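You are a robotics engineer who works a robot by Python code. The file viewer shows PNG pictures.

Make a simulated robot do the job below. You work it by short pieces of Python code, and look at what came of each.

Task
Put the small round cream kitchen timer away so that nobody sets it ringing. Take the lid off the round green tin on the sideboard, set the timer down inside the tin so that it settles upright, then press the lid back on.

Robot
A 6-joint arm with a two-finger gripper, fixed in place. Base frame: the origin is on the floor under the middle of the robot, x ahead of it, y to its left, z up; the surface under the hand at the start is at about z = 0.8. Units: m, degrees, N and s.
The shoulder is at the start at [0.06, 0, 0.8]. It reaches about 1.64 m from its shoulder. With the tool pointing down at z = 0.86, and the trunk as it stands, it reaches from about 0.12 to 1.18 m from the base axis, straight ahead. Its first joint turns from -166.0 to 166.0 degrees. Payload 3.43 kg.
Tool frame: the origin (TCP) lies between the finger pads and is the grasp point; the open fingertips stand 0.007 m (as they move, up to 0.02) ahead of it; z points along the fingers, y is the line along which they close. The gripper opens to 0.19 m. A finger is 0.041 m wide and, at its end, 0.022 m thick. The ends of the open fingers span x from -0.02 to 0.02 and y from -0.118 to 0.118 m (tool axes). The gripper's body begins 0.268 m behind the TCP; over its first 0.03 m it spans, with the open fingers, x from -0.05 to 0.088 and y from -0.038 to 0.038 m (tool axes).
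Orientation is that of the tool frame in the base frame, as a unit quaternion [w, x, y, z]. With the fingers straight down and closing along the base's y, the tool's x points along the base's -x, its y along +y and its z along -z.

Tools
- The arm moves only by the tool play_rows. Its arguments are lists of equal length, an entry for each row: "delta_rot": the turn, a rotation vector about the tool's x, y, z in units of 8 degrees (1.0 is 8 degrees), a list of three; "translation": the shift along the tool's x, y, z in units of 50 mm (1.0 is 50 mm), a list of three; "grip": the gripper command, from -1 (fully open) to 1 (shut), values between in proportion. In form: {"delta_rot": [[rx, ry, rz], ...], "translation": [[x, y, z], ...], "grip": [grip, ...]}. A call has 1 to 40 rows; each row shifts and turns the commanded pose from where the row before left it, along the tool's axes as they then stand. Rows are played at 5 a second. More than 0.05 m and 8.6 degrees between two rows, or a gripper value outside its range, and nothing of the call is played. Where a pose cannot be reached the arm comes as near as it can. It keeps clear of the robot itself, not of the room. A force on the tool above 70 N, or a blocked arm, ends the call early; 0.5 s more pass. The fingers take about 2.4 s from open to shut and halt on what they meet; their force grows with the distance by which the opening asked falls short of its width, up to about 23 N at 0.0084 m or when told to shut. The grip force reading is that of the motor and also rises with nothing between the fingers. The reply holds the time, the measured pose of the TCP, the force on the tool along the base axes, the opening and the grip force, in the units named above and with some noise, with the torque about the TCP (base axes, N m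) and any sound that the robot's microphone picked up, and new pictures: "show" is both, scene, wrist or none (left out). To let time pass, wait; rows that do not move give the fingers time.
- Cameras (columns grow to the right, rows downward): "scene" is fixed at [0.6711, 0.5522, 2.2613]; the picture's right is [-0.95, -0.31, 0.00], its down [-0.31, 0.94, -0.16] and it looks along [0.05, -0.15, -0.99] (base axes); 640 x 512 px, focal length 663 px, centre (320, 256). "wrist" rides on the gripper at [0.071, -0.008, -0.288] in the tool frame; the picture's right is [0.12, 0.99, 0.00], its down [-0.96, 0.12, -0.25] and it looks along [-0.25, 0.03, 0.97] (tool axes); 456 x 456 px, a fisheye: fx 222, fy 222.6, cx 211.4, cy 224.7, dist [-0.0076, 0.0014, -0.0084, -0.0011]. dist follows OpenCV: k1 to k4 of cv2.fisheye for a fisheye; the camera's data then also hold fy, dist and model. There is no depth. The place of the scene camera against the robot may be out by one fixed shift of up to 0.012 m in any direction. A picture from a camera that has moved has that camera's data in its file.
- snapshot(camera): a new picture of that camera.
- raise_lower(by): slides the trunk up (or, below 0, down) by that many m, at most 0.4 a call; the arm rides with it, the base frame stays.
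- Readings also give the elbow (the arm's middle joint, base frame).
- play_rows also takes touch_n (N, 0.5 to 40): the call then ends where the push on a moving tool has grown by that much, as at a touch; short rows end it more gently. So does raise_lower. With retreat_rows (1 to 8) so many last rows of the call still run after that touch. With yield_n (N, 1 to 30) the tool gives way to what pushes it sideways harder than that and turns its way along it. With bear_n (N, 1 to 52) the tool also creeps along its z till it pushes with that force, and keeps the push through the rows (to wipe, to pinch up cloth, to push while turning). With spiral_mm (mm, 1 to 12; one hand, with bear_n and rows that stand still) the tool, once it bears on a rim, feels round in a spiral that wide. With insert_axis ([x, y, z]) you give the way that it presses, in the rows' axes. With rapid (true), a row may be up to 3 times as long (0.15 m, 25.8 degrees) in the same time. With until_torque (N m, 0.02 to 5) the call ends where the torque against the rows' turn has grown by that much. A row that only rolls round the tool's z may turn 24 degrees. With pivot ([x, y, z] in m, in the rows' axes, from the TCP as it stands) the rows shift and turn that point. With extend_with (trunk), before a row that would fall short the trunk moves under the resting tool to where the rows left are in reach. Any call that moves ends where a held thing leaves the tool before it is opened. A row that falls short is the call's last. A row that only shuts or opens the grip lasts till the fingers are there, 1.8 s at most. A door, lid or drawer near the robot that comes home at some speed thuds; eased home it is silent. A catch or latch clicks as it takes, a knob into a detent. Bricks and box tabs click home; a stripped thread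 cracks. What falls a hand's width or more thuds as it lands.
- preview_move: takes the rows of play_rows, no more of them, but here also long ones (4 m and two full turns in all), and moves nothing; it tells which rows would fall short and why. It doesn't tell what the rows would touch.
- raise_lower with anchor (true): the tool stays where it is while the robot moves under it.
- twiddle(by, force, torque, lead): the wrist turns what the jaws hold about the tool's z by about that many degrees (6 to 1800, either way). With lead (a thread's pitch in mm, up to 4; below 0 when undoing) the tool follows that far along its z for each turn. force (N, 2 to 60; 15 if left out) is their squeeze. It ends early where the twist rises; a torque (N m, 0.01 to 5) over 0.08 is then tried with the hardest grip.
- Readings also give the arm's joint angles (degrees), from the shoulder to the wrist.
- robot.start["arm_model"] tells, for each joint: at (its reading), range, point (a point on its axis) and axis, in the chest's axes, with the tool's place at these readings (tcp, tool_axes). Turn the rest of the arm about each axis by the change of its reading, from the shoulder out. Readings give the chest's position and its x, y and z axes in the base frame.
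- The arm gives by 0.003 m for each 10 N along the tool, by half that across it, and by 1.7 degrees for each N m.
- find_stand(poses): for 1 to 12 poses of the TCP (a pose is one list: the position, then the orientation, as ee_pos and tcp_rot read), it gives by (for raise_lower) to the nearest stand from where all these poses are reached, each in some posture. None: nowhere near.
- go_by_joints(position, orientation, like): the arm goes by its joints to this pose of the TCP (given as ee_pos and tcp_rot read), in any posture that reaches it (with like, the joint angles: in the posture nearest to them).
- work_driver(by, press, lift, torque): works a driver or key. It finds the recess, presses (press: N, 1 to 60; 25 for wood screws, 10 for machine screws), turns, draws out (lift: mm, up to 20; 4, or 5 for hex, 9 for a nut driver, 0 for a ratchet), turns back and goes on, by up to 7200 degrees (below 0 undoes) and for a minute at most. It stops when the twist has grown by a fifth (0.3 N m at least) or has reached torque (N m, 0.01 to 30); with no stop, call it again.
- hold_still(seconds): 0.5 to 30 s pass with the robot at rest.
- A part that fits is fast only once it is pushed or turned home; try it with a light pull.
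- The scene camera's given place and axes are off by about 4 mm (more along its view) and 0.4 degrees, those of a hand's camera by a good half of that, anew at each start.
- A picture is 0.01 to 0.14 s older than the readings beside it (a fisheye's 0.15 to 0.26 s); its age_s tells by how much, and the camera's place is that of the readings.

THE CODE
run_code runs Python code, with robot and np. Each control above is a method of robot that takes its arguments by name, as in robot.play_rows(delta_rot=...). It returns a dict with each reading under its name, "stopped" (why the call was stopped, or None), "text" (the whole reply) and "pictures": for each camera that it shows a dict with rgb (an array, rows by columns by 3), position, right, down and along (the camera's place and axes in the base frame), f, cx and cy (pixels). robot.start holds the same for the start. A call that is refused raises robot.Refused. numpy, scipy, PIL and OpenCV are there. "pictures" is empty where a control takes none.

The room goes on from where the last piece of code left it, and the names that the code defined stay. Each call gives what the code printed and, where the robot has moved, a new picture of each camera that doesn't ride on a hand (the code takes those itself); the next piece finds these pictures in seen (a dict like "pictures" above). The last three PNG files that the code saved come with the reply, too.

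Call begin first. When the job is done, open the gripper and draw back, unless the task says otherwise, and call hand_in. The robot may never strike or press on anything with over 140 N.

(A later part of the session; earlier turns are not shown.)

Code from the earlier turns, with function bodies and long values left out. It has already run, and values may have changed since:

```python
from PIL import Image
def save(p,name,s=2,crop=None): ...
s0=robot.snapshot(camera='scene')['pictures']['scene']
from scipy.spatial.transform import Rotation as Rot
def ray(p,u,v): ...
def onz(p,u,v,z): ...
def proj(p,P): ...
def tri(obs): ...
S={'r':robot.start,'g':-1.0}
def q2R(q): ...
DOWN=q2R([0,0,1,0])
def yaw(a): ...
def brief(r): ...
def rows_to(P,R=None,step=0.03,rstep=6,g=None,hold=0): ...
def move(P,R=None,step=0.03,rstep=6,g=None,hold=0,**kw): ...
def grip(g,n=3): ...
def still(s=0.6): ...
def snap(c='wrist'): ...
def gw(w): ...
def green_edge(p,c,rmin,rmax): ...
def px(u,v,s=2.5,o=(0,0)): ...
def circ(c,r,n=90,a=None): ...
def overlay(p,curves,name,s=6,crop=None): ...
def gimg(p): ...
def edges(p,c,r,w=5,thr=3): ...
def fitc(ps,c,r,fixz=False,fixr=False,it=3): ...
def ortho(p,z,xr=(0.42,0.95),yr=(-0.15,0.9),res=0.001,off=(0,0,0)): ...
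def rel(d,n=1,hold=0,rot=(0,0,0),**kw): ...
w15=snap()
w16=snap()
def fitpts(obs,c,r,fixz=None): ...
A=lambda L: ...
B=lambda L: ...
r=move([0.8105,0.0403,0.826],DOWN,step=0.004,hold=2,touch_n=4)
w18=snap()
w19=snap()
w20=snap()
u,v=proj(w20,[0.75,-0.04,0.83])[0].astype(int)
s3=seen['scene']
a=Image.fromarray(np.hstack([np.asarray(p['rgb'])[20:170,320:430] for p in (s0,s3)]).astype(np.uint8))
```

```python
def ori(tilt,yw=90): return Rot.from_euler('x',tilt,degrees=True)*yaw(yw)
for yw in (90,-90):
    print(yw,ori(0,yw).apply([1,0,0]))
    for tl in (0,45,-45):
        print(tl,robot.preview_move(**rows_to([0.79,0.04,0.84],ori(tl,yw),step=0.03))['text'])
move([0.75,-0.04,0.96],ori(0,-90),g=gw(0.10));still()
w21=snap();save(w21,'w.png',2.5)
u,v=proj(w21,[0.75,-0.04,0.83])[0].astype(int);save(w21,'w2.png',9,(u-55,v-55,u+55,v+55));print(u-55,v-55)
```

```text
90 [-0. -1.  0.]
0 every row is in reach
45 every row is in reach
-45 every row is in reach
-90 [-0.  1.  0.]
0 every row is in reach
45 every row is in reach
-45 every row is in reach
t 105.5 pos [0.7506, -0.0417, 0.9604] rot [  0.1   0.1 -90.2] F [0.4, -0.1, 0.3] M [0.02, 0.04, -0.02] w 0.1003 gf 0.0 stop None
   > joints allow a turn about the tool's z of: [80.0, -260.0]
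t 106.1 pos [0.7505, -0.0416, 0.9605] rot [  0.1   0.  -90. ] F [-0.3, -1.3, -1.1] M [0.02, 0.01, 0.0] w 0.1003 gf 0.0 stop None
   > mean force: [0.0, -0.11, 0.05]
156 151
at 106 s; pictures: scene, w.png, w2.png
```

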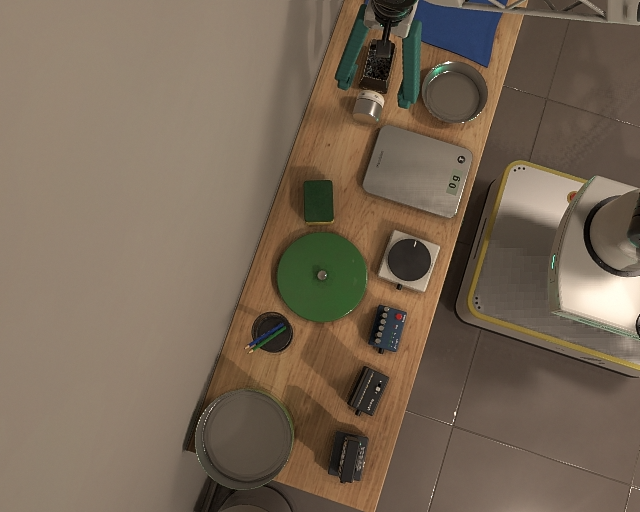

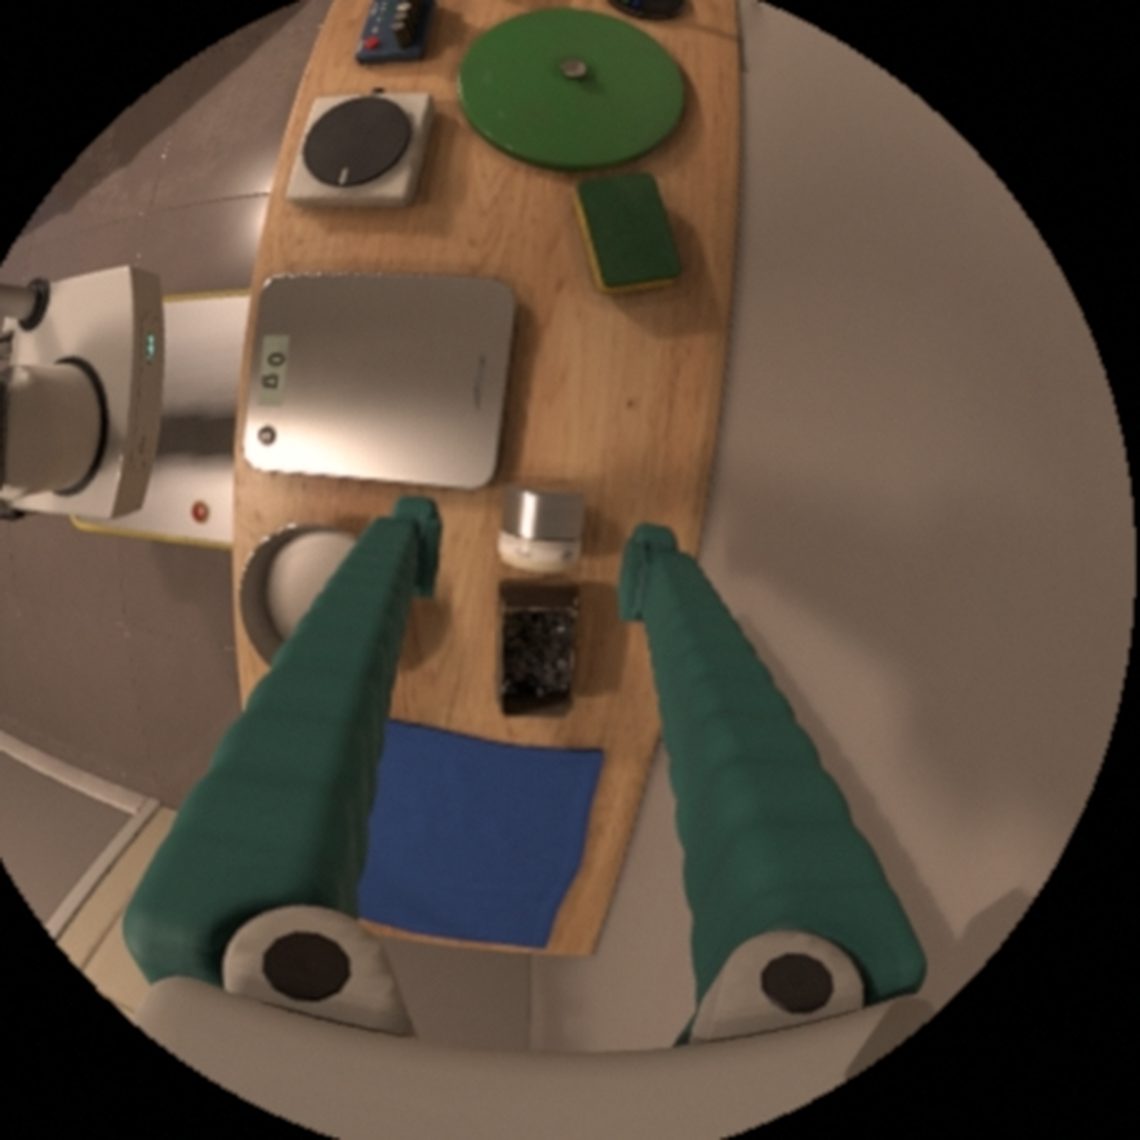

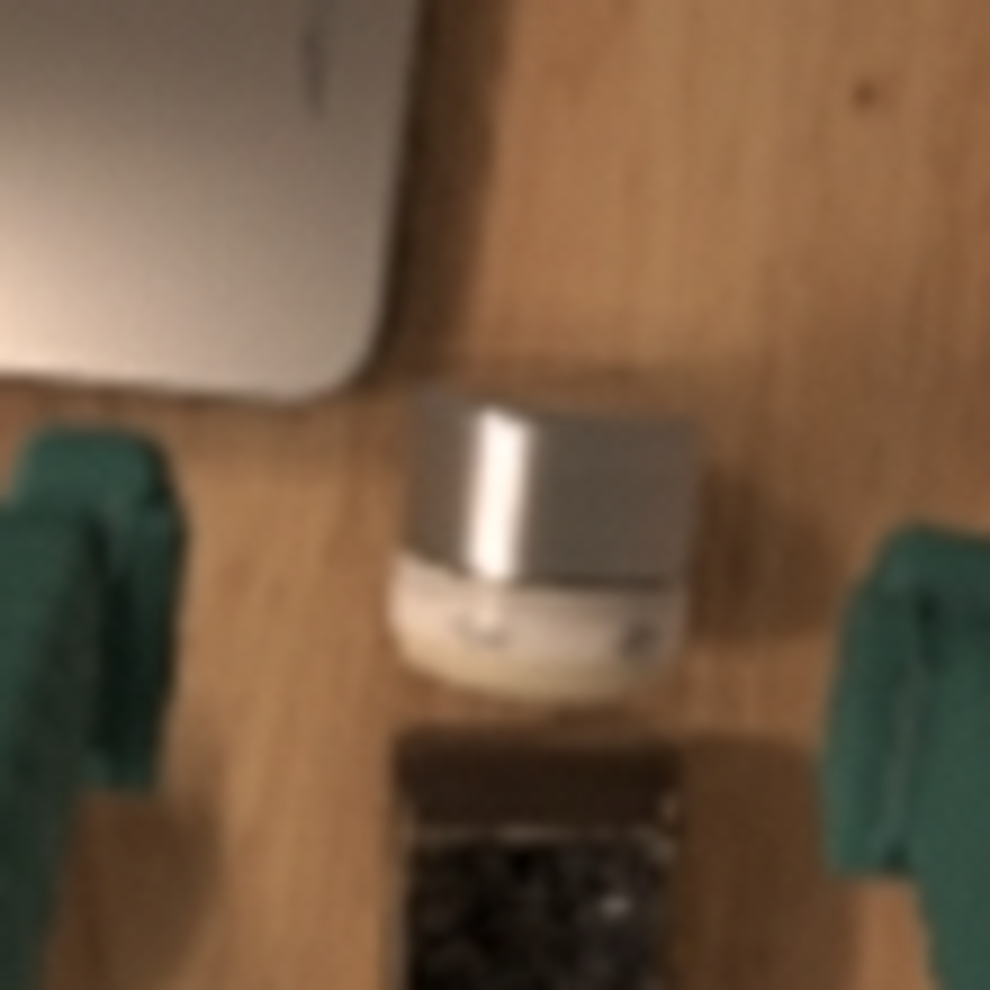

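```python
P21=lambda u,v:px(u,v,9,(156,151));P20=lambda u,v:px(u,v,9,(135,157))
for n,(u,v) in dict(bl=(415,388),br=(703,422),ml=(400,552),mr=(686,585),top=(535,690)).items(): print(n,onz(w21,*P21(u,v),0.833))
for n,(u,v) in dict(bl=(633,425),br=(607,678),ml=(478,402),mr=(455,665),top=(355,530)).items(): print(n,onz(w20,*P20(u,v),0.833))
print('dark mark',tri([(w21,*P21(637,638)),(w20,*P20(400,637))]))
print('scale corner',tri([(w21,*P21(355,375)),(w20,*P20(628,355))]))
print('box rim near',tri([(w21,*P21(405,830)),(w15,*px(341,446)),(w16,*px(312,392))]))
print('box rim far',tri([(w21,*px(503,713)),(w15,*px(238,449)),(w16,*px(194,399))]))
print('knot',tri([(w21,*P21(862,95)),(w20,*P20(873,787))]))
def cyl(base,ax,r=0.0315,hs=(0,0.033,0.048)):
    ax=np.array(ax,float);ax/=np.linalg.norm(ax);e1=np.cross(ax,[0.3,0.2,1]);e1/=np.linalg.norm(e1);e2=np.cross(ax,e1);a=np.linspace(0,2*np.pi,40)
    return [np.array(base)+h*ax+r*(np.outer(np.cos(a),e1)+np.outer(np.sin(a),e2)) for h in hs]
```

```text
bl [ 0.7279 -0.0175  0.833 ]
br [ 0.7885 -0.0174  0.833 ]
ml [ 0.7286 -0.0525  0.833 ]
mr [ 0.7897 -0.0523  0.833 ]
top [ 0.7606 -0.079   0.833 ]
bl [ 0.7283 -0.0124  0.833 ]
br [ 0.7893 -0.0118  0.833 ]
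ml [ 0.727  -0.0487  0.833 ]
mr [ 0.7904 -0.0483  0.833 ]
top [ 0.7604 -0.0749  0.833 ]
dark mark (array([ 0.7783, -0.0592,  0.8577]), [array([-0.1, -0.1]), array([-0.1,  0.1])])
scale corner (array([ 0.714 , -0.0165,  0.8224]), [array([-0.2, -0.5]), array([-0.4,  0.2])])
box rim near (array([ 0.7368, -0.1006,  0.859 ]), [array([ 0.4, -2.1]), array([-0.8,  0. ]), array([-1.7, -0.1])])
box rim far (array([ 0.7458, -0.1913,  0.8571]), [array([-0. , -1.4]), array([-0.1,  0.6]), array([-1.6, -0.1])])
knot (array([0.8157, 0.057 , 0.8137]), [array([-0.1, -0.4]), array([-0.3,  0.1])])
at 106 s; pictures: none, as the robot has not moved
```

```python
RA=ori(35,-90);RB=ori(-55,-90)
print(RA.apply([0,0,1]),RB.apply([0,0,1]))
print(robot.preview_move(**rows_to([0.759,-0.05,0.91],RA))['text'])
move([0.759,-0.05,0.93],RA,rstep=5,g=gw(0.088),hold=2)
move([0.759,-0.05,0.885],RA,step=0.005,hold=2,touch_n=4);still()
w22=snap()
overlay(w22,cyl([0.759,-0.015,0.833],[0,-1,0]),'a.png',8,(150,140,280,280))
a=rows_to([0.79,0.035,0.84],RB);print(robot.preview_move(**a)['text'])
print(S['r']['joint angles'],S['r']['elbow'])
```

```text
[-0.      0.5736 -0.8192] [-0.     -0.8192 -0.5736]
every row is in reach
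t 108.1 pos [0.7577, -0.0499, 0.9303] rot [ 27.3  27.3 -86.9] F [0.6, 0.8, 0.1] M [0.03, -0.02, 0.04] w 0.0886 gf 0.0 stop None
   > mean force: [-0.25, -0.4, -0.1]
   > joints allow a turn about the tool's z of: [110.0, -220.0]
t 110.8 pos [0.7578, -0.0492, 0.8849] rot [ 27.3  27.6 -87. ] F [0.5, 0.0, 0.6] M [-0.01, -0.02, -0.02] w 0.0886 gf 0.0 stop None
   > mean force: [0.24, -0.47, -0.28]
   > joints allow a turn about the tool's z of: [120.0, -220.0]
t 111.4 pos [0.7579, -0.0493, 0.8847] rot [ 27.3  27.6 -87. ] F [0.4, -0.1, 0.1] M [-0.03, 0.0, 0.01] w 0.0886 gf 0.1 stop None
   > mean force: [-0.23, 0.05, 0.31]
every row is in reach
[22.3, 22.7, 0.0, 103.9, 33.8, 71.7, 51.5] [0.3547, -0.1202, 1.4902]
at 111 s; pictures: scene, a.png
```

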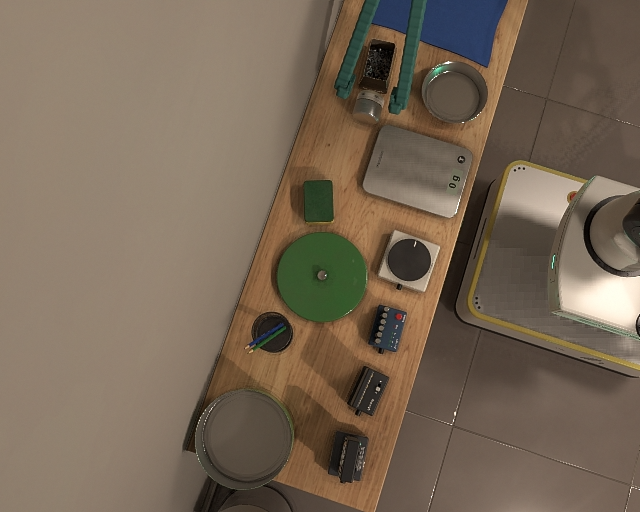

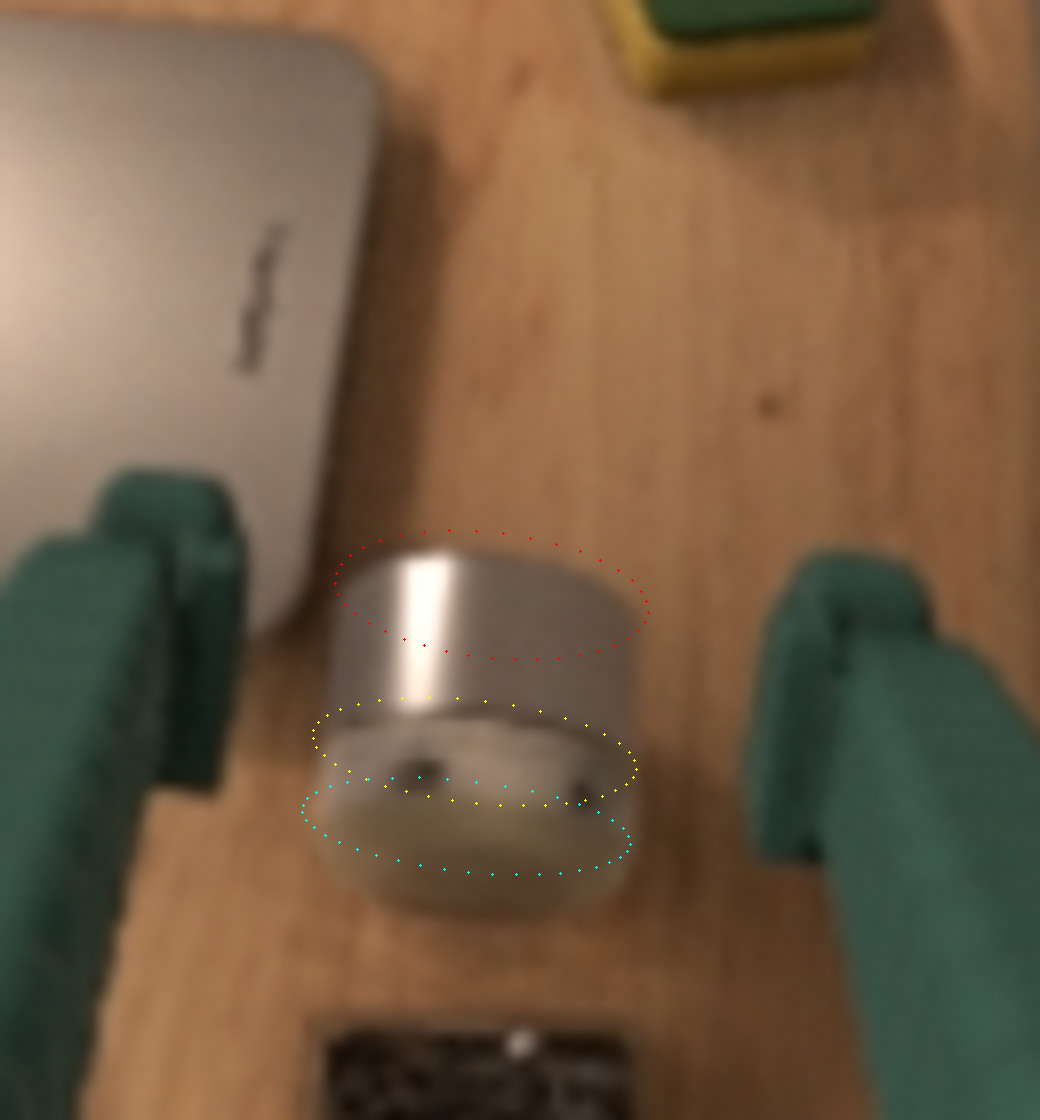

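```python
r=move([0.7595,-0.051,0.838],RA,step=0.003,hold=2,touch_n=3.5)
w23=snap();save(w23,'a.png',7,(150,140,280,290))
if r['stopped'] is None:
    grip(gw(0.07),3);grip(1,5);still()
w24=snap();save(w24,'b.png',7,(150,140,280,290))
```

```text
t 115.2 pos [0.7605, -0.0512, 0.8383] rot [ 27.3  27.6 -87. ] F [-0.1, 0.7, 0.0] M [0.01, 0.01, 0.03] w 0.0886 gf 0.0 stop None
   > mean force: [-0.17, -0.49, -0.2]
   > joints allow a turn about the tool's z of: [120.0, -220.0]
t 116.6 pos [0.7607, -0.0512, 0.8379] rot [ 27.3  27.6 -87. ] F [0.0, 0.0, 0.1] M [0.01, -0.01, -0.03] w 0.0704 gf 0.0 stop None
   > mean force: [-0.01, 0.03, -0.12]
   > joints allow a turn about the tool's z of: [120.0, -220.0]
t 118.4 pos [0.76, -0.0527, 0.8381] rot [ 27.3  27.6 -87. ] F [0.1, 0.1, -0.2] M [-0.02, 0.01, 0.02] w 0.0612 gf 22.4 stop None
   > mean force: [0.16, 0.0, 0.17]
   > joints allow a turn about the tool's z of: [120.0, -220.0]
t 119.0 pos [0.76, -0.0527, 0.8381] rot [ 27.3  27.6 -87. ] F [0.5, -0.2, 0.1] M [-0.01, -0.01, 0.01] w 0.0612 gf 22.3 stop None
   > mean force: [-0.01, 0.38, 0.19]
at 119 s; pictures: scene, a.png, b.png
```

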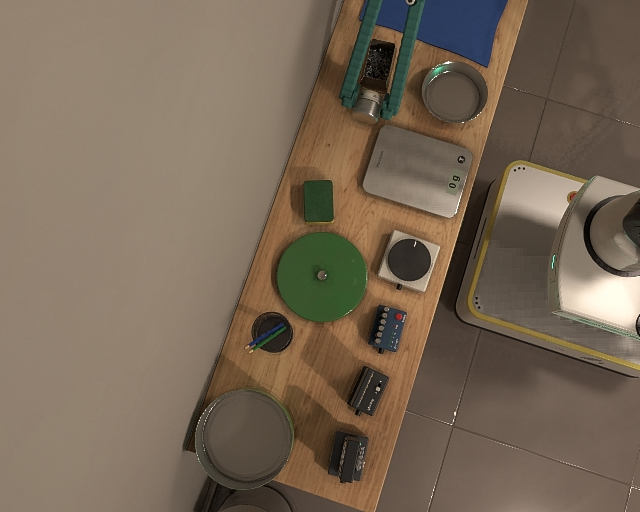

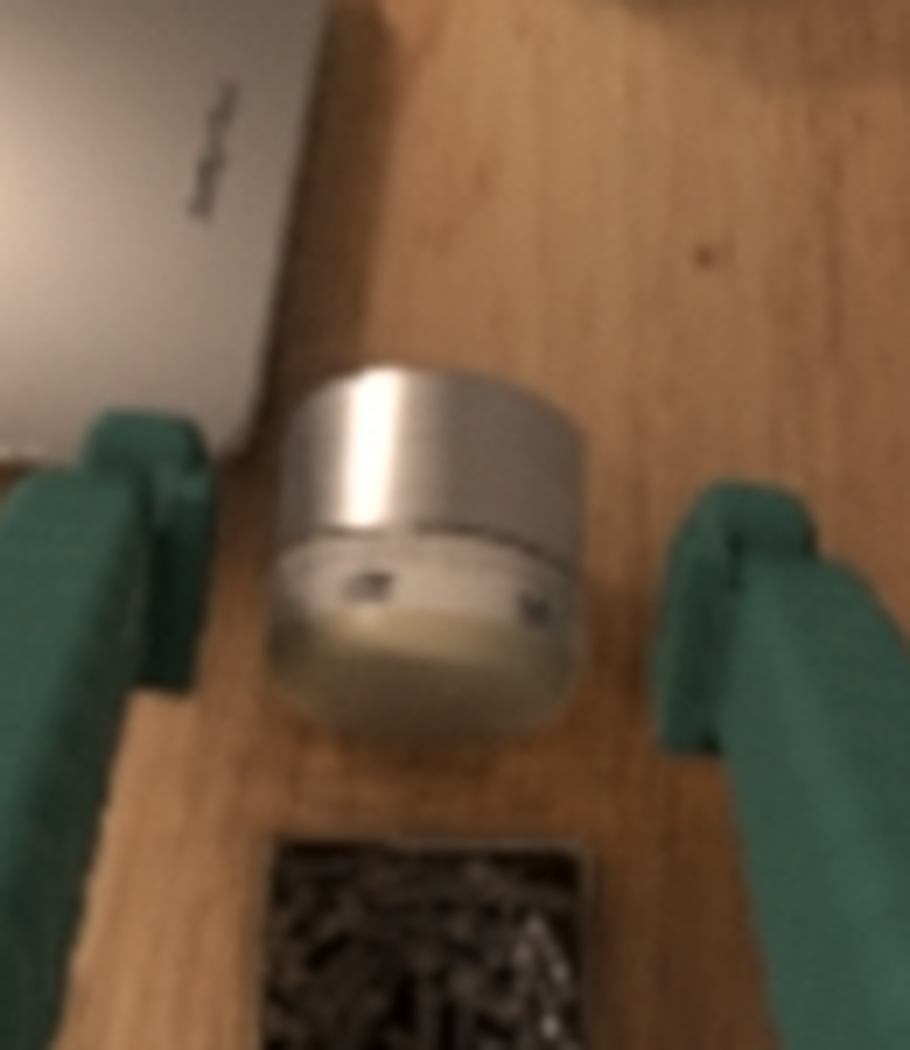

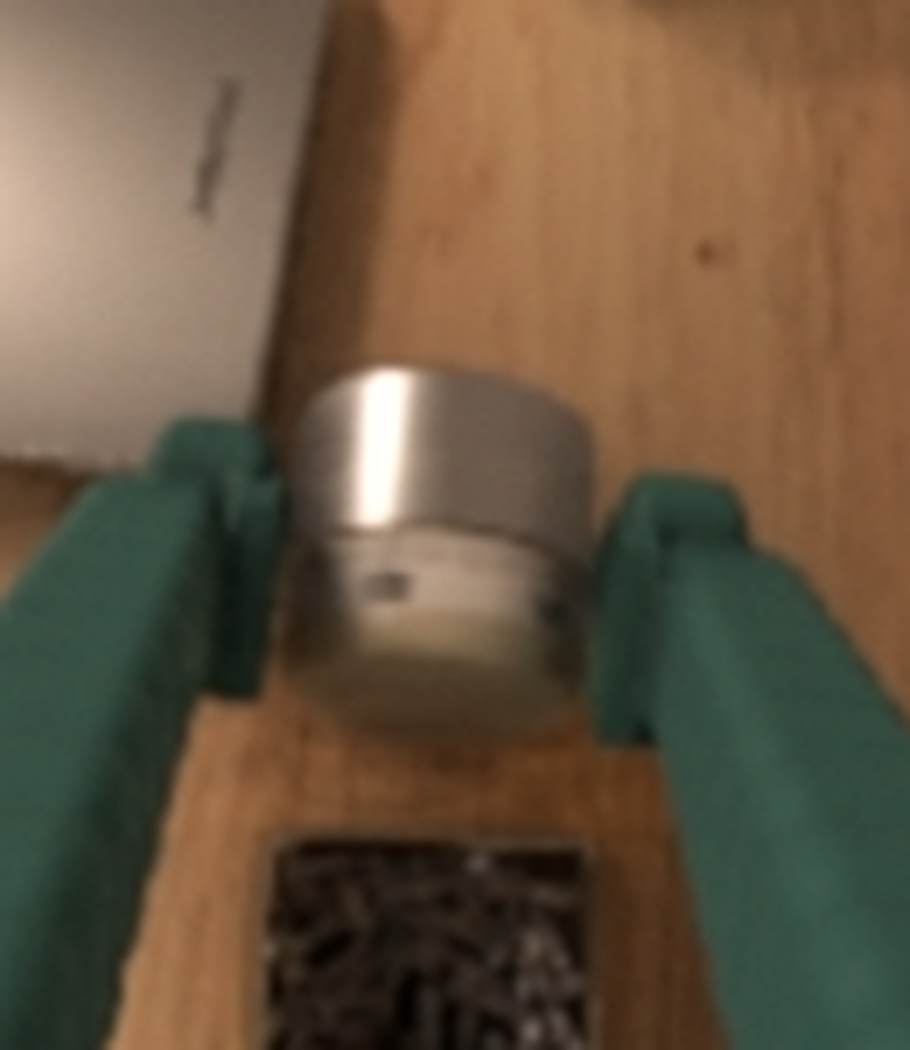

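```python
def ok(r): return r['stopped'] is None and r['width']>0.057
r=move([0.760,-0.050,0.862],RA,step=0.004,hold=2)
wa=snap()
if ok(r): r=move([0.79,0.025,0.862],RA,step=0.008,hold=2)
wb=snap()
r=still(3)
wc=snap()
def strip(ps,name,crop=(165,170,265,270),s=4):
    a=Image.fromarray(np.hstack([np.asarray(p['rgb'])[crop[1]:crop[3],crop[0]:crop[2]] for p in ps]).astype(np.uint8));a.resize((a.width*s,a.height*s),Image.LANCZOS).save(name)
strip([w24,wa,wb,wc],'a.png')
```

```text
t 121.1 pos [0.7604, -0.0495, 0.8628] rot [ 27.6  27.  -86.8] F [-0.1, 0.7, -2.4] M [-0.04, 0.0, 0.01] w 0.0612 gf 21.9 stop None
   > mean force: [-0.12, 0.12, -1.94]
   > joints allow a turn about the tool's z of: [120.0, -220.0]
t 123.7 pos [0.7906, 0.0256, 0.8619] rot [ 27.7  27.5 -87.2] F [-0.4, 0.3, -2.1] M [-0.01, 0.0, -0.02] w 0.0612 gf 22.5 stop None
   > mean force: [0.53, 0.32, -1.63]
   > joints allow a turn about the tool's z of: [110.0, -220.0]
t 126.7 pos [0.7907, 0.0257, 0.862] rot [ 27.6  27.3 -87.3] F [1.0, 0.1, -0.6] M [-0.02, -0.02, 0.02] w 0.0612 gf 22.3 stop None
   > mean force: [-0.13, -0.13, -1.72]
at 127 s; pictures: scene, a.png
```

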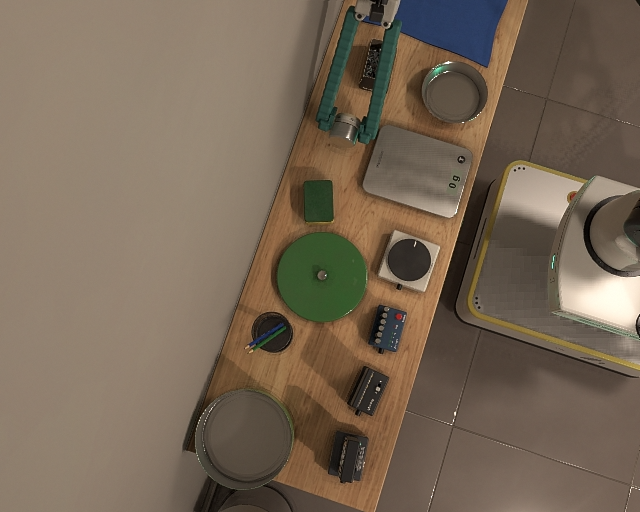

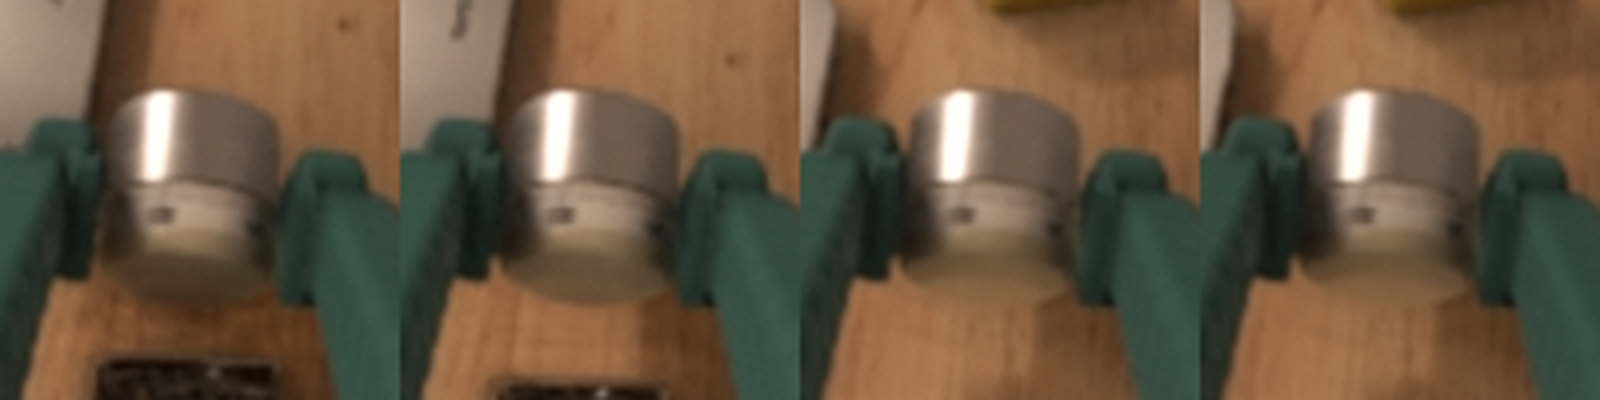

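```python
r=move([0.79,0.028,0.87],ori(-10,-90),rstep=3,hold=2)
wa=snap()
if ok(r):
    print(robot.preview_move(**rows_to([0.79,0.03,0.868],RB,rstep=3))['text'])
    r=move([0.79,0.03,0.868],RB,rstep=3,hold=3)
wb=snap();strip([wc,wa,wb],'a.png');save(wb,'w.png',2)
print(r['joint angles'],r['elbow'])
```

```text
t 130.5 pos [0.7913, 0.0264, 0.8692] rot [ -7.8  -7.6 -89.7] F [-0.5, 0.8, -1.9] M [-0.01, 0.03, 0.01] w 0.0612 gf 22.4 stop None
   > mean force: [0.13, 0.1, -1.51]
   > joints allow a turn about the tool's z of: [70.0, -270.0]
every row is in reach
t 134.4 pos [0.7878, 0.0308, 0.8694] rot [-42.9 -43.3 -81.7] F [-0.2, -0.6, -0.6] M [0.02, -0.01, 0.02] w 0.0612 gf 22.6 stop None
   > mean force: [-0.27, 0.12, -1.31]
   > joints allow a turn about the tool's z of: [30.0, -310.0]
[-27.1, 32.3, 0.0, 102.4, -47.8, 82.1, 139.9] [0.4321, 0.1894, 1.4322]
at 134 s; pictures: scene, a.png, w.png
```

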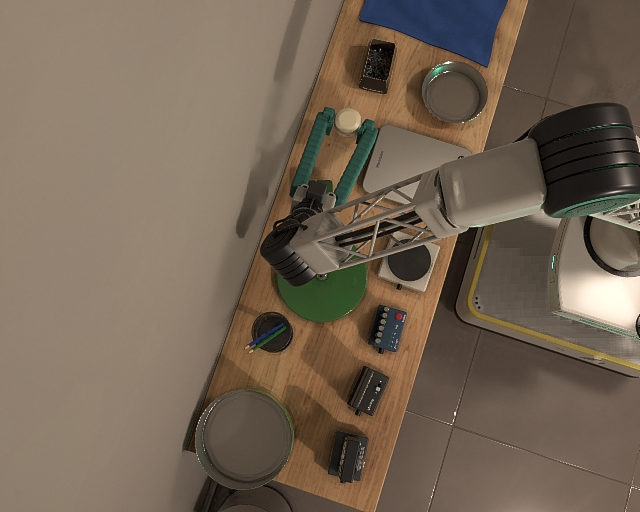

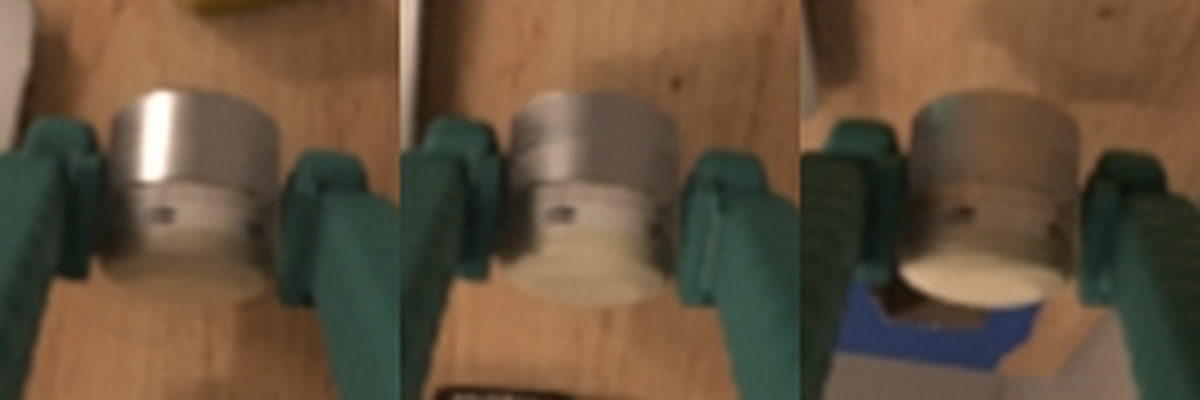

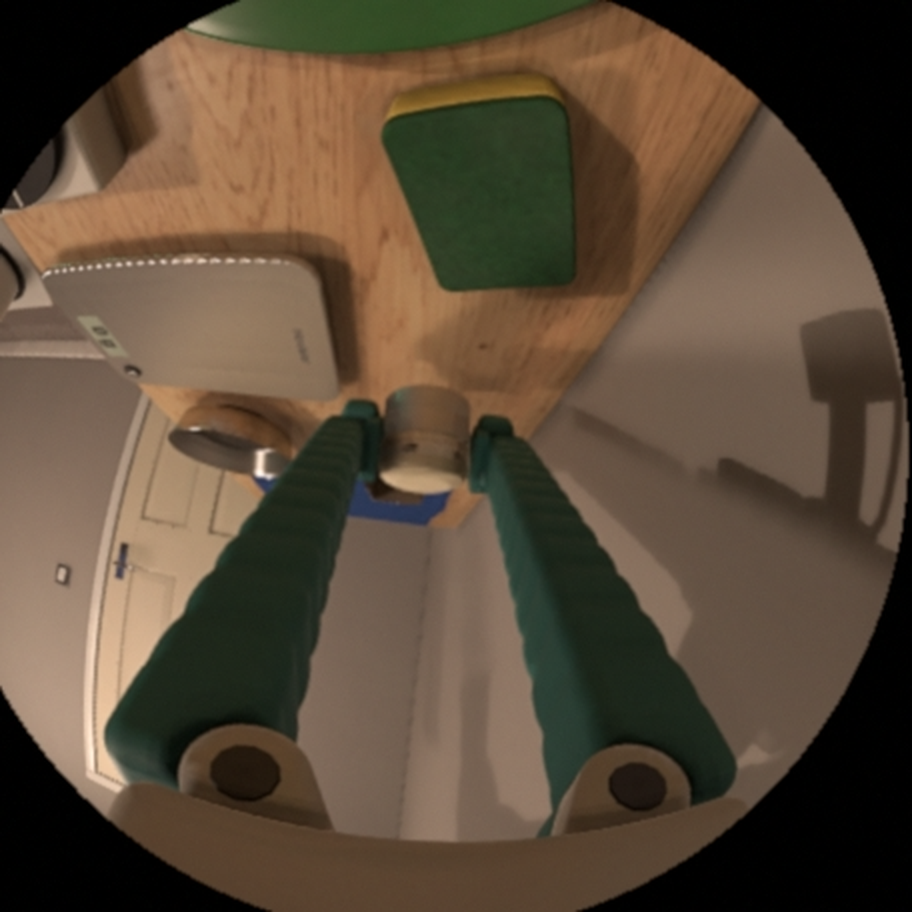

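```python
r=move([0.793,0.03,0.848],RB,step=0.004,hold=1,touch_n=4)
r=move([0.793,0.03,0.828],RB,step=0.001,touch_n=3);r=still()
for i in range(6):
    if r['mean force'][2]>0.0: break
    r=rel([0,0,-0.0007],1,hold=3)
wa=snap();strip([wb,wa],'a.png',s=6)
```

```text
t 136.2 pos [0.7945, 0.0296, 0.8475] rot [-42.6 -42.7 -82.7] F [1.0, 0.2, -1.9] M [0.0, 0.02, -0.02] w 0.0612 gf 23.2 stop None
   > joints allow a turn about the tool's z of: [30.0, -310.0]
t 139.1 pos [0.7934, 0.0293, 0.8399] rot [-42.6 -42.7 -82.7] F [0.3, 0.5, -2.1] M [0.01, -0.02, 0.0] w 0.0612 gf 22.3 stop stopped in row 12: the force on the tool changed by as much as was asked; the commanded pose now lies on the row's line, as far along as the tool got
   > joints allow a turn about the tool's z of: [30.0, -310.0]
   > stopped in row 12: the force on the tool changed by as much as was asked; the commanded pose now lies on the row's line, as far along as the tool got
t 139.7 pos [0.7929, 0.031, 0.8384] rot [-42.6 -42.8 -82.6] F [-0.8, 0.6, -0.4] M [0.01, -0.01, 0.02] w 0.0612 gf 21.7 stop None
   > mean force: [0.12, 0.04, -1.66]
t 140.5 pos [0.7929, 0.0311, 0.8384] rot [-42.6 -42.8 -82.6] F [0.7, 0.6, -0.1] M [-0.03, 0.03, -0.02] w 0.0612 gf 22.3 stop None
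   > mean force: [0.3, 0.1, -0.2]
   > joints allow a turn about the tool's z of: [30.0, -310.0]
t 141.4 pos [0.7933, 0.031, 0.8383] rot [-43.1 -43.  -82.6] F [-0.9, 0.6, 4.3] M [-0.05, -0.19, 0.03] w 0.0612 gf 22.9 stop None
   > mean force: [-0.28, -0.28, 3.43]
   > joints allow a turn about the tool's z of: [30.0, -310.0]
at 141 s; pictures: scene, a.png
```

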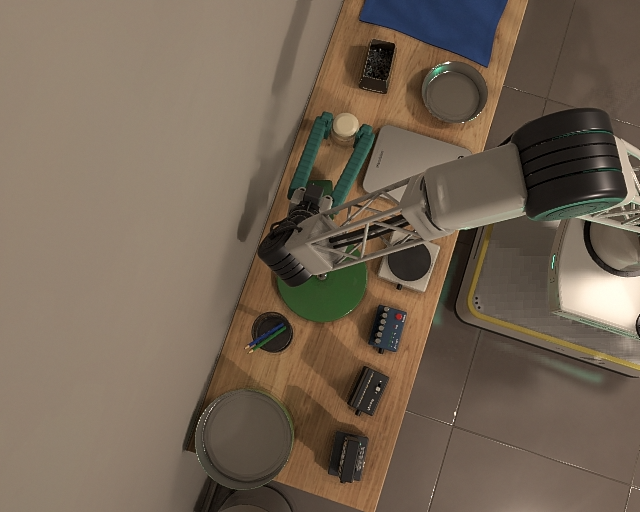

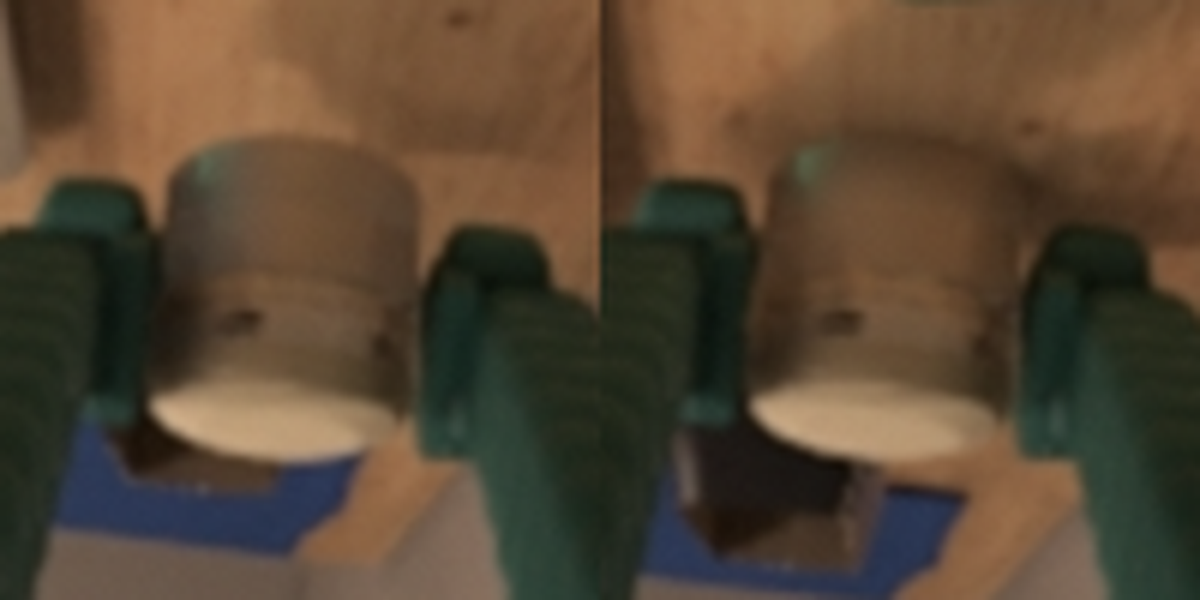

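```python
rel([0,0,0.0005],1,hold=1)
grip(gw(0.066),3);grip(gw(0.082),3)
wa=snap()
move([0.793,0.055,0.875],RB,step=0.008)
move([0.785,0.06,0.95],RB,step=0.015)
move([0.78,0.03,0.96],ori(0,-90),rstep=6)
move([0.785,0.027,0.94],DOWN,rstep=7,g=gw(0.095));still()
w25=snap()
cur=[circ([0.793,0.025,0.845],0.031,40),circ([0.793,0.025,0.86],0.02,30)]
overlay(w25,cur,'a.png',8,(150,160,280,280));save(wa,'w.png',6,(150,160,280,280))
```

```text
t 141.9 pos [0.7934, 0.031, 0.8383] rot [-43.  -42.9 -82.6] F [-0.2, -0.6, 3.0] M [-0.07, -0.08, 0.02] w 0.0612 gf 22.5 stop None
   > joints allow a turn about the tool's z of: [30.0, -310.0]
t 143.3 pos [0.7933, 0.0306, 0.8379] rot [-43.  -42.9 -82.6] F [0.6, 0.7, 0.1] M [0.0, 0.0, 0.03] w 0.0656 gf 0.0 stop None
   > mean force: [-0.43, 0.11, 0.93]
   > joints allow a turn about the tool's z of: [30.0, -310.0]
t 144.5 pos [0.7924, 0.0298, 0.8372] rot [-43.  -42.9 -82.6] F [-0.2, 0.6, 0.5] M [0.0, 0.02, -0.03] w 0.0815 gf 0.1 stop None
   > mean force: [0.03, 0.03, -0.12]
   > joints allow a turn about the tool's z of: [30.0, -310.0]
t 146.1 pos [0.794, 0.0552, 0.8768] rot [-43.1 -42.7 -82.6] F [0.9, 0.2, -0.4] M [0.03, 0.04, 0.0] w 0.0815 gf 0.0 stop None
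   > joints allow a turn about the tool's z of: [30.0, -310.0]
t 147.5 pos [0.7846, 0.0607, 0.9494] rot [-42.4 -43.3 -82.1] F [0.7, 0.4, 0.2] M [0.01, -0.04, 0.05] w 0.0815 gf 0.1 stop None
   > joints allow a turn about the tool's z of: [30.0, -300.0]
t 150.0 pos [0.7792, 0.0303, 0.9614] rot [ -0.1   0.3 -90.2] F [0.6, -1.1, 0.0] M [0.02, -0.01, 0.01] w 0.0815 gf 0.1 stop None
   > joints allow a turn about the tool's z of: [80.0, -260.0]
t 153.0 pos [0.785, 0.0265, 0.9387] rot [ 0.   0.2 -0.2] F [-0.7, 0.3, -1.3] M [-0.04, 0.02, 0.0] w 0.0943 gf 0.0 stop None
   > joints allow a turn about the tool's z of: [170.0, -170.0]
t 153.6 pos [0.785, 0.0267, 0.9386] rot [-0.1  0.2 -0.3] F [-0.7, 0.6, 0.0] M [0.01, -0.03, 0.0] w 0.0943 gf 0.0 stop None
   > mean force: [0.08, 0.05, -0.19]
at 154 s; pictures: scene, a.png, w.png
```

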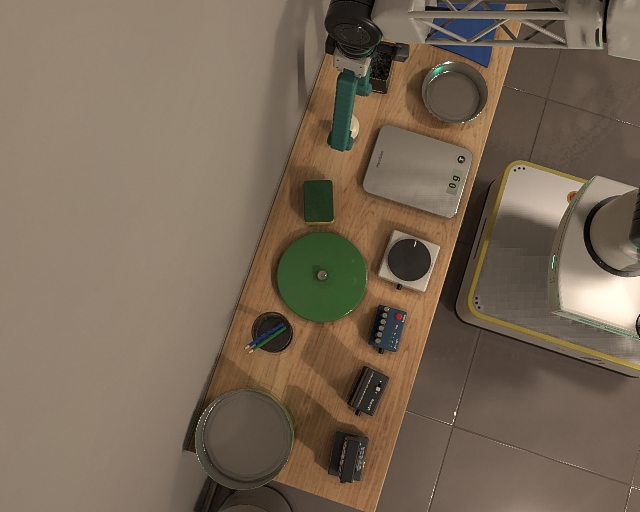

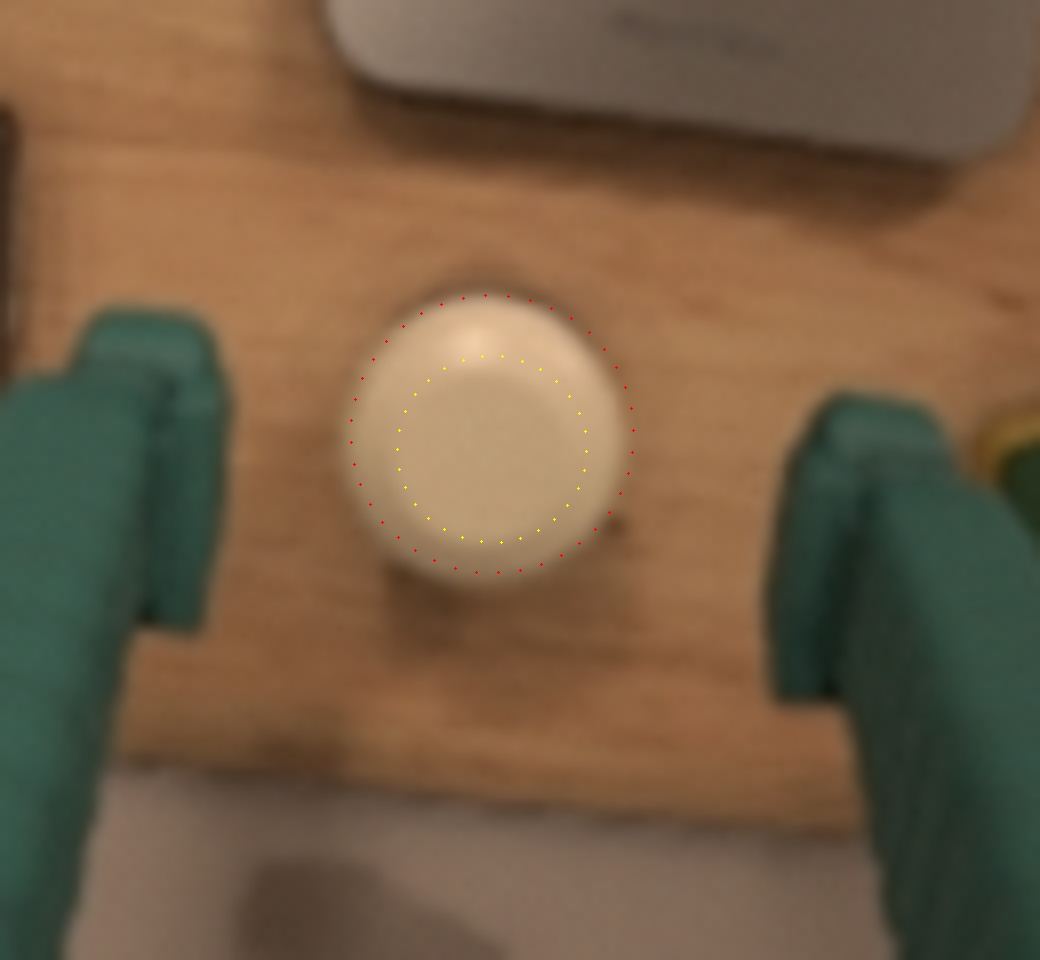

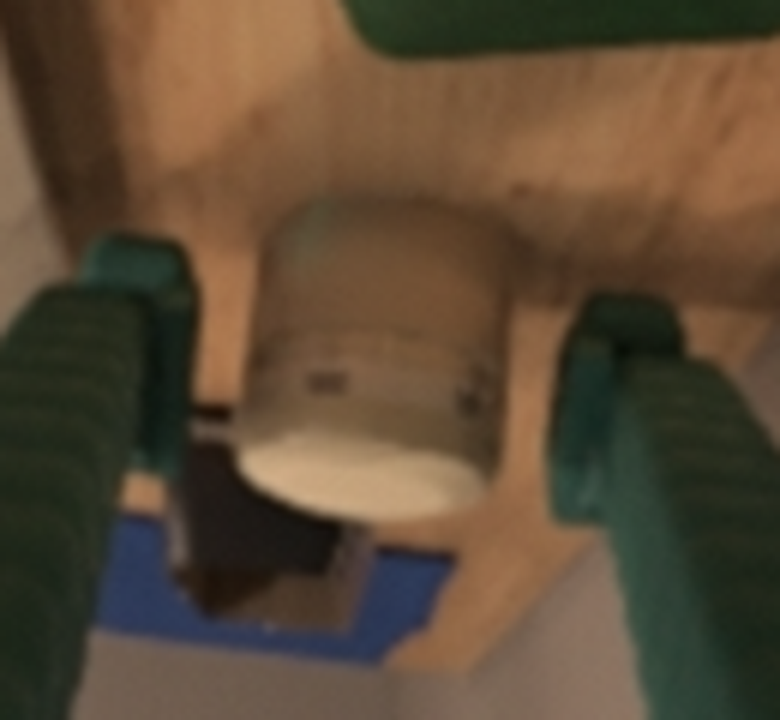

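```python
move([0.794,0.023,0.885],DOWN,step=0.01,hold=2);still()
w26=snap()
cur=[circ([0.794,0.023,0.845],0.031,40),circ([0.794,0.023,0.86],0.02,30)]
overlay(w26,cur,'b.png',6,(150,160,280,280))
r=move([0.794,0.023,0.8245],DOWN,step=0.004,hold=2,touch_n=4)
if r['stopped'] is None:
    grip(gw(0.07),3);grip(1,5);T1=still()
    wa=snap()
    r=move([0.794,0.023,0.84],DOWN,step=0.004,hold=3)
    wb=snap();still(5);wc=snap();still(5);wd=snap()
    strip([wa,wb,wc,wd],'a.png')
```

```text
t 155.2 pos [0.7957, 0.0234, 0.8862] rot [ 0.  -0.1  0.2] F [0.1, -0.1, -0.1] M [0.03, -0.03, 0.01] w 0.0943 gf 0.1 stop None
   > mean force: [0.24, -0.36, -0.49]
   > joints allow a turn about the tool's z of: [170.0, -170.0]
t 155.8 pos [0.7958, 0.0235, 0.8863] rot [ 0.  -0.1  0.2] F [-0.7, 0.5, -0.1] M [0.0, -0.02, -0.01] w 0.0943 gf 0.1 stop None
   > mean force: [-0.09, -0.54, 0.37]
t 159.6 pos [0.7935, 0.0234, 0.8232] rot [ 0.  -0.1  0.2] F [-0.3, 0.3, -0.8] M [0.03, -0.01, 0.03] w 0.0943 gf 0.0 stop None
   > mean force: [-0.07, 0.12, -0.09]
   > joints allow a turn about the tool's z of: [170.0, -170.0]
t 161.0 pos [0.7936, 0.0235, 0.8231] rot [ 0.  -0.1  0.2] F [0.5, 0.0, -0.6] M [-0.01, -0.01, 0.0] w 0.0697 gf 0.2 stop None
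   > mean force: [-0.23, -0.13, -0.07]
   > joints allow a turn about the tool's z of: [170.0, -170.0]
t 162.8 pos [0.7937, 0.0236, 0.8237] rot [-0.1 -0.2  0.2] F [-0.7, -0.1, 0.4] M [0.03, -0.01, -0.01] w 0.0623 gf 22.1 stop None
   > mean force: [-0.31, -0.15, 0.44]
   > joints allow a turn about the tool's z of: [170.0, -170.0]
t 163.4 pos [0.7937, 0.0236, 0.8237] rot [-0.1 -0.2  0.2] F [-0.1, -1.1, 0.4] M [-0.01, 0.01, 0.01] w 0.0623 gf 22.5 stop None
   > mean force: [-0.41, 0.11, 0.43]
t 165.1 pos [0.7948, 0.0221, 0.8401] rot [ 0.2  0.3 -0.3] F [-0.9, 0.0, -1.8] M [0.01, -0.02, -0.02] w 0.0623 gf 22.2 stop None
   > mean force: [-0.08, -0.48, -1.76]
   > joints allow a turn about the tool's z of: [170.0, -170.0]
t 170.1 pos [0.7948, 0.0221, 0.8401] rot [ 0.2  0.3 -0.3] F [0.5, -0.5, -0.3] M [-0.02, 0.01, 0.0] w 0.0623 gf 22.0 stop None
   > mean force: [-0.04, -0.03, -1.76]
t 175.1 pos [0.7948, 0.0221, 0.8401] rot [ 0.2  0.3 -0.3] F [-0.9, -0.1, -1.6] M [0.02, 0.01, -0.01] w 0.0623 gf 22.3 stop None
   > mean force: [-0.03, 0.17, -1.66]
at 175 s; pictures: scene, b.png, a.png
```

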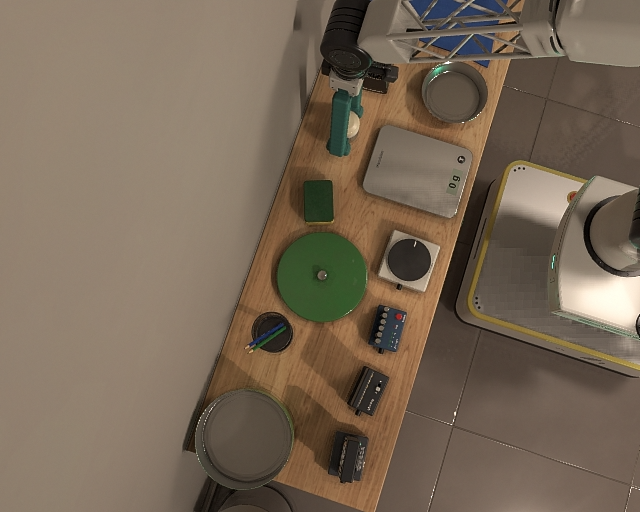

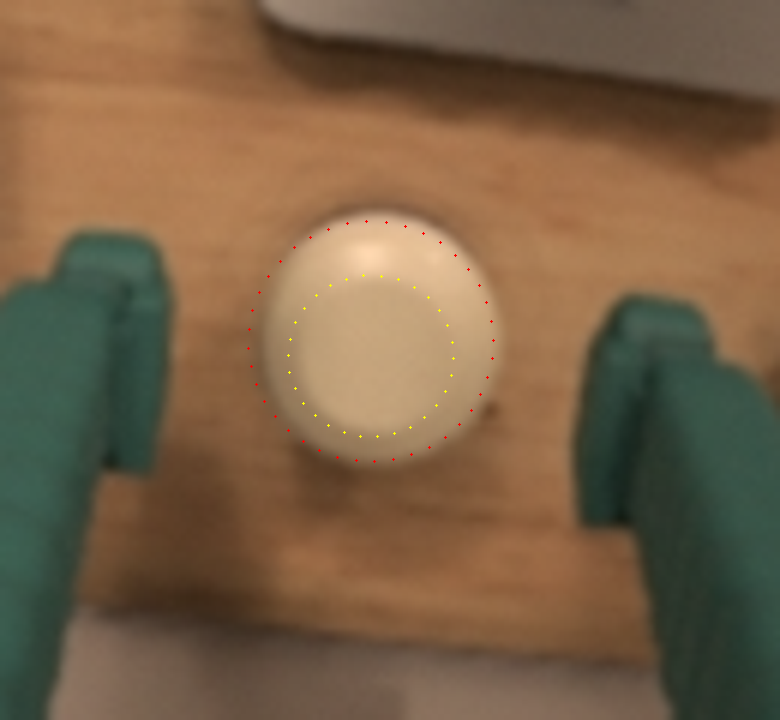

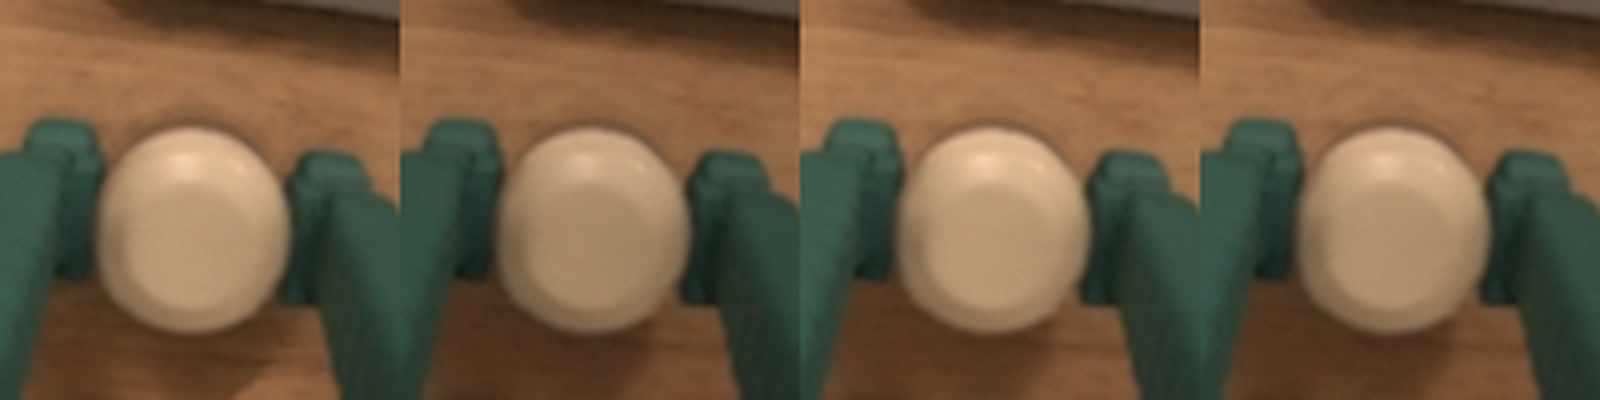

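```python
pics=[wd]
for P in ([0.79,0.025,0.885],[0.69,0.18,0.885],[0.69,0.52,0.885],[0.69,0.54,0.94]):
    r=move(P,DOWN,step=0.01,hold=2);pics.append(snap())
    if not ok(r): break
strip(pics,'a.png',s=3);save(pics[-1],'w.png',2)
```

```text
t 176.6 pos [0.7885, 0.0247, 0.8873] rot [0.  0.2 0. ] F [0.6, 0.2, -1.7] M [0.03, 0.0, -0.02] w 0.0623 gf 22.4 stop None
   > mean force: [0.06, 0.29, -1.27]
   > joints allow a turn about the tool's z of: [170.0, -170.0]
t 181.3 pos [0.6901, 0.1798, 0.8832] rot [-0.2 -0.3  0. ] F [-0.5, 1.1, -2.3] M [-0.04, 0.0, -0.03] w 0.0623 gf 22.5 stop None
   > mean force: [-0.29, -0.25, -2.04]
   > joints allow a turn about the tool's z of: [150.0, -180.0]
t 188.7 pos [0.6892, 0.5202, 0.8866] rot [0.3 0.  0.1] F [0.1, 0.1, -1.8] M [0.01, 0.01, 0.0] w 0.0623 gf 22.2 stop None
   > mean force: [-0.07, 0.1, -1.64]
   > joints allow a turn about the tool's z of: [130.0, -210.0]
t 190.4 pos [0.6886, 0.5399, 0.9386] rot [-0.1 -0.1  0.1] F [0.1, 0.0, -2.1] M [-0.03, 0.02, -0.03] w 0.0623 gf 22.3 stop None
   > mean force: [-0.07, 0.12, -1.49]
   > joints allow a turn about the tool's z of: [130.0, -210.0]
at 190 s; pictures: scene, a.png, w.png
```

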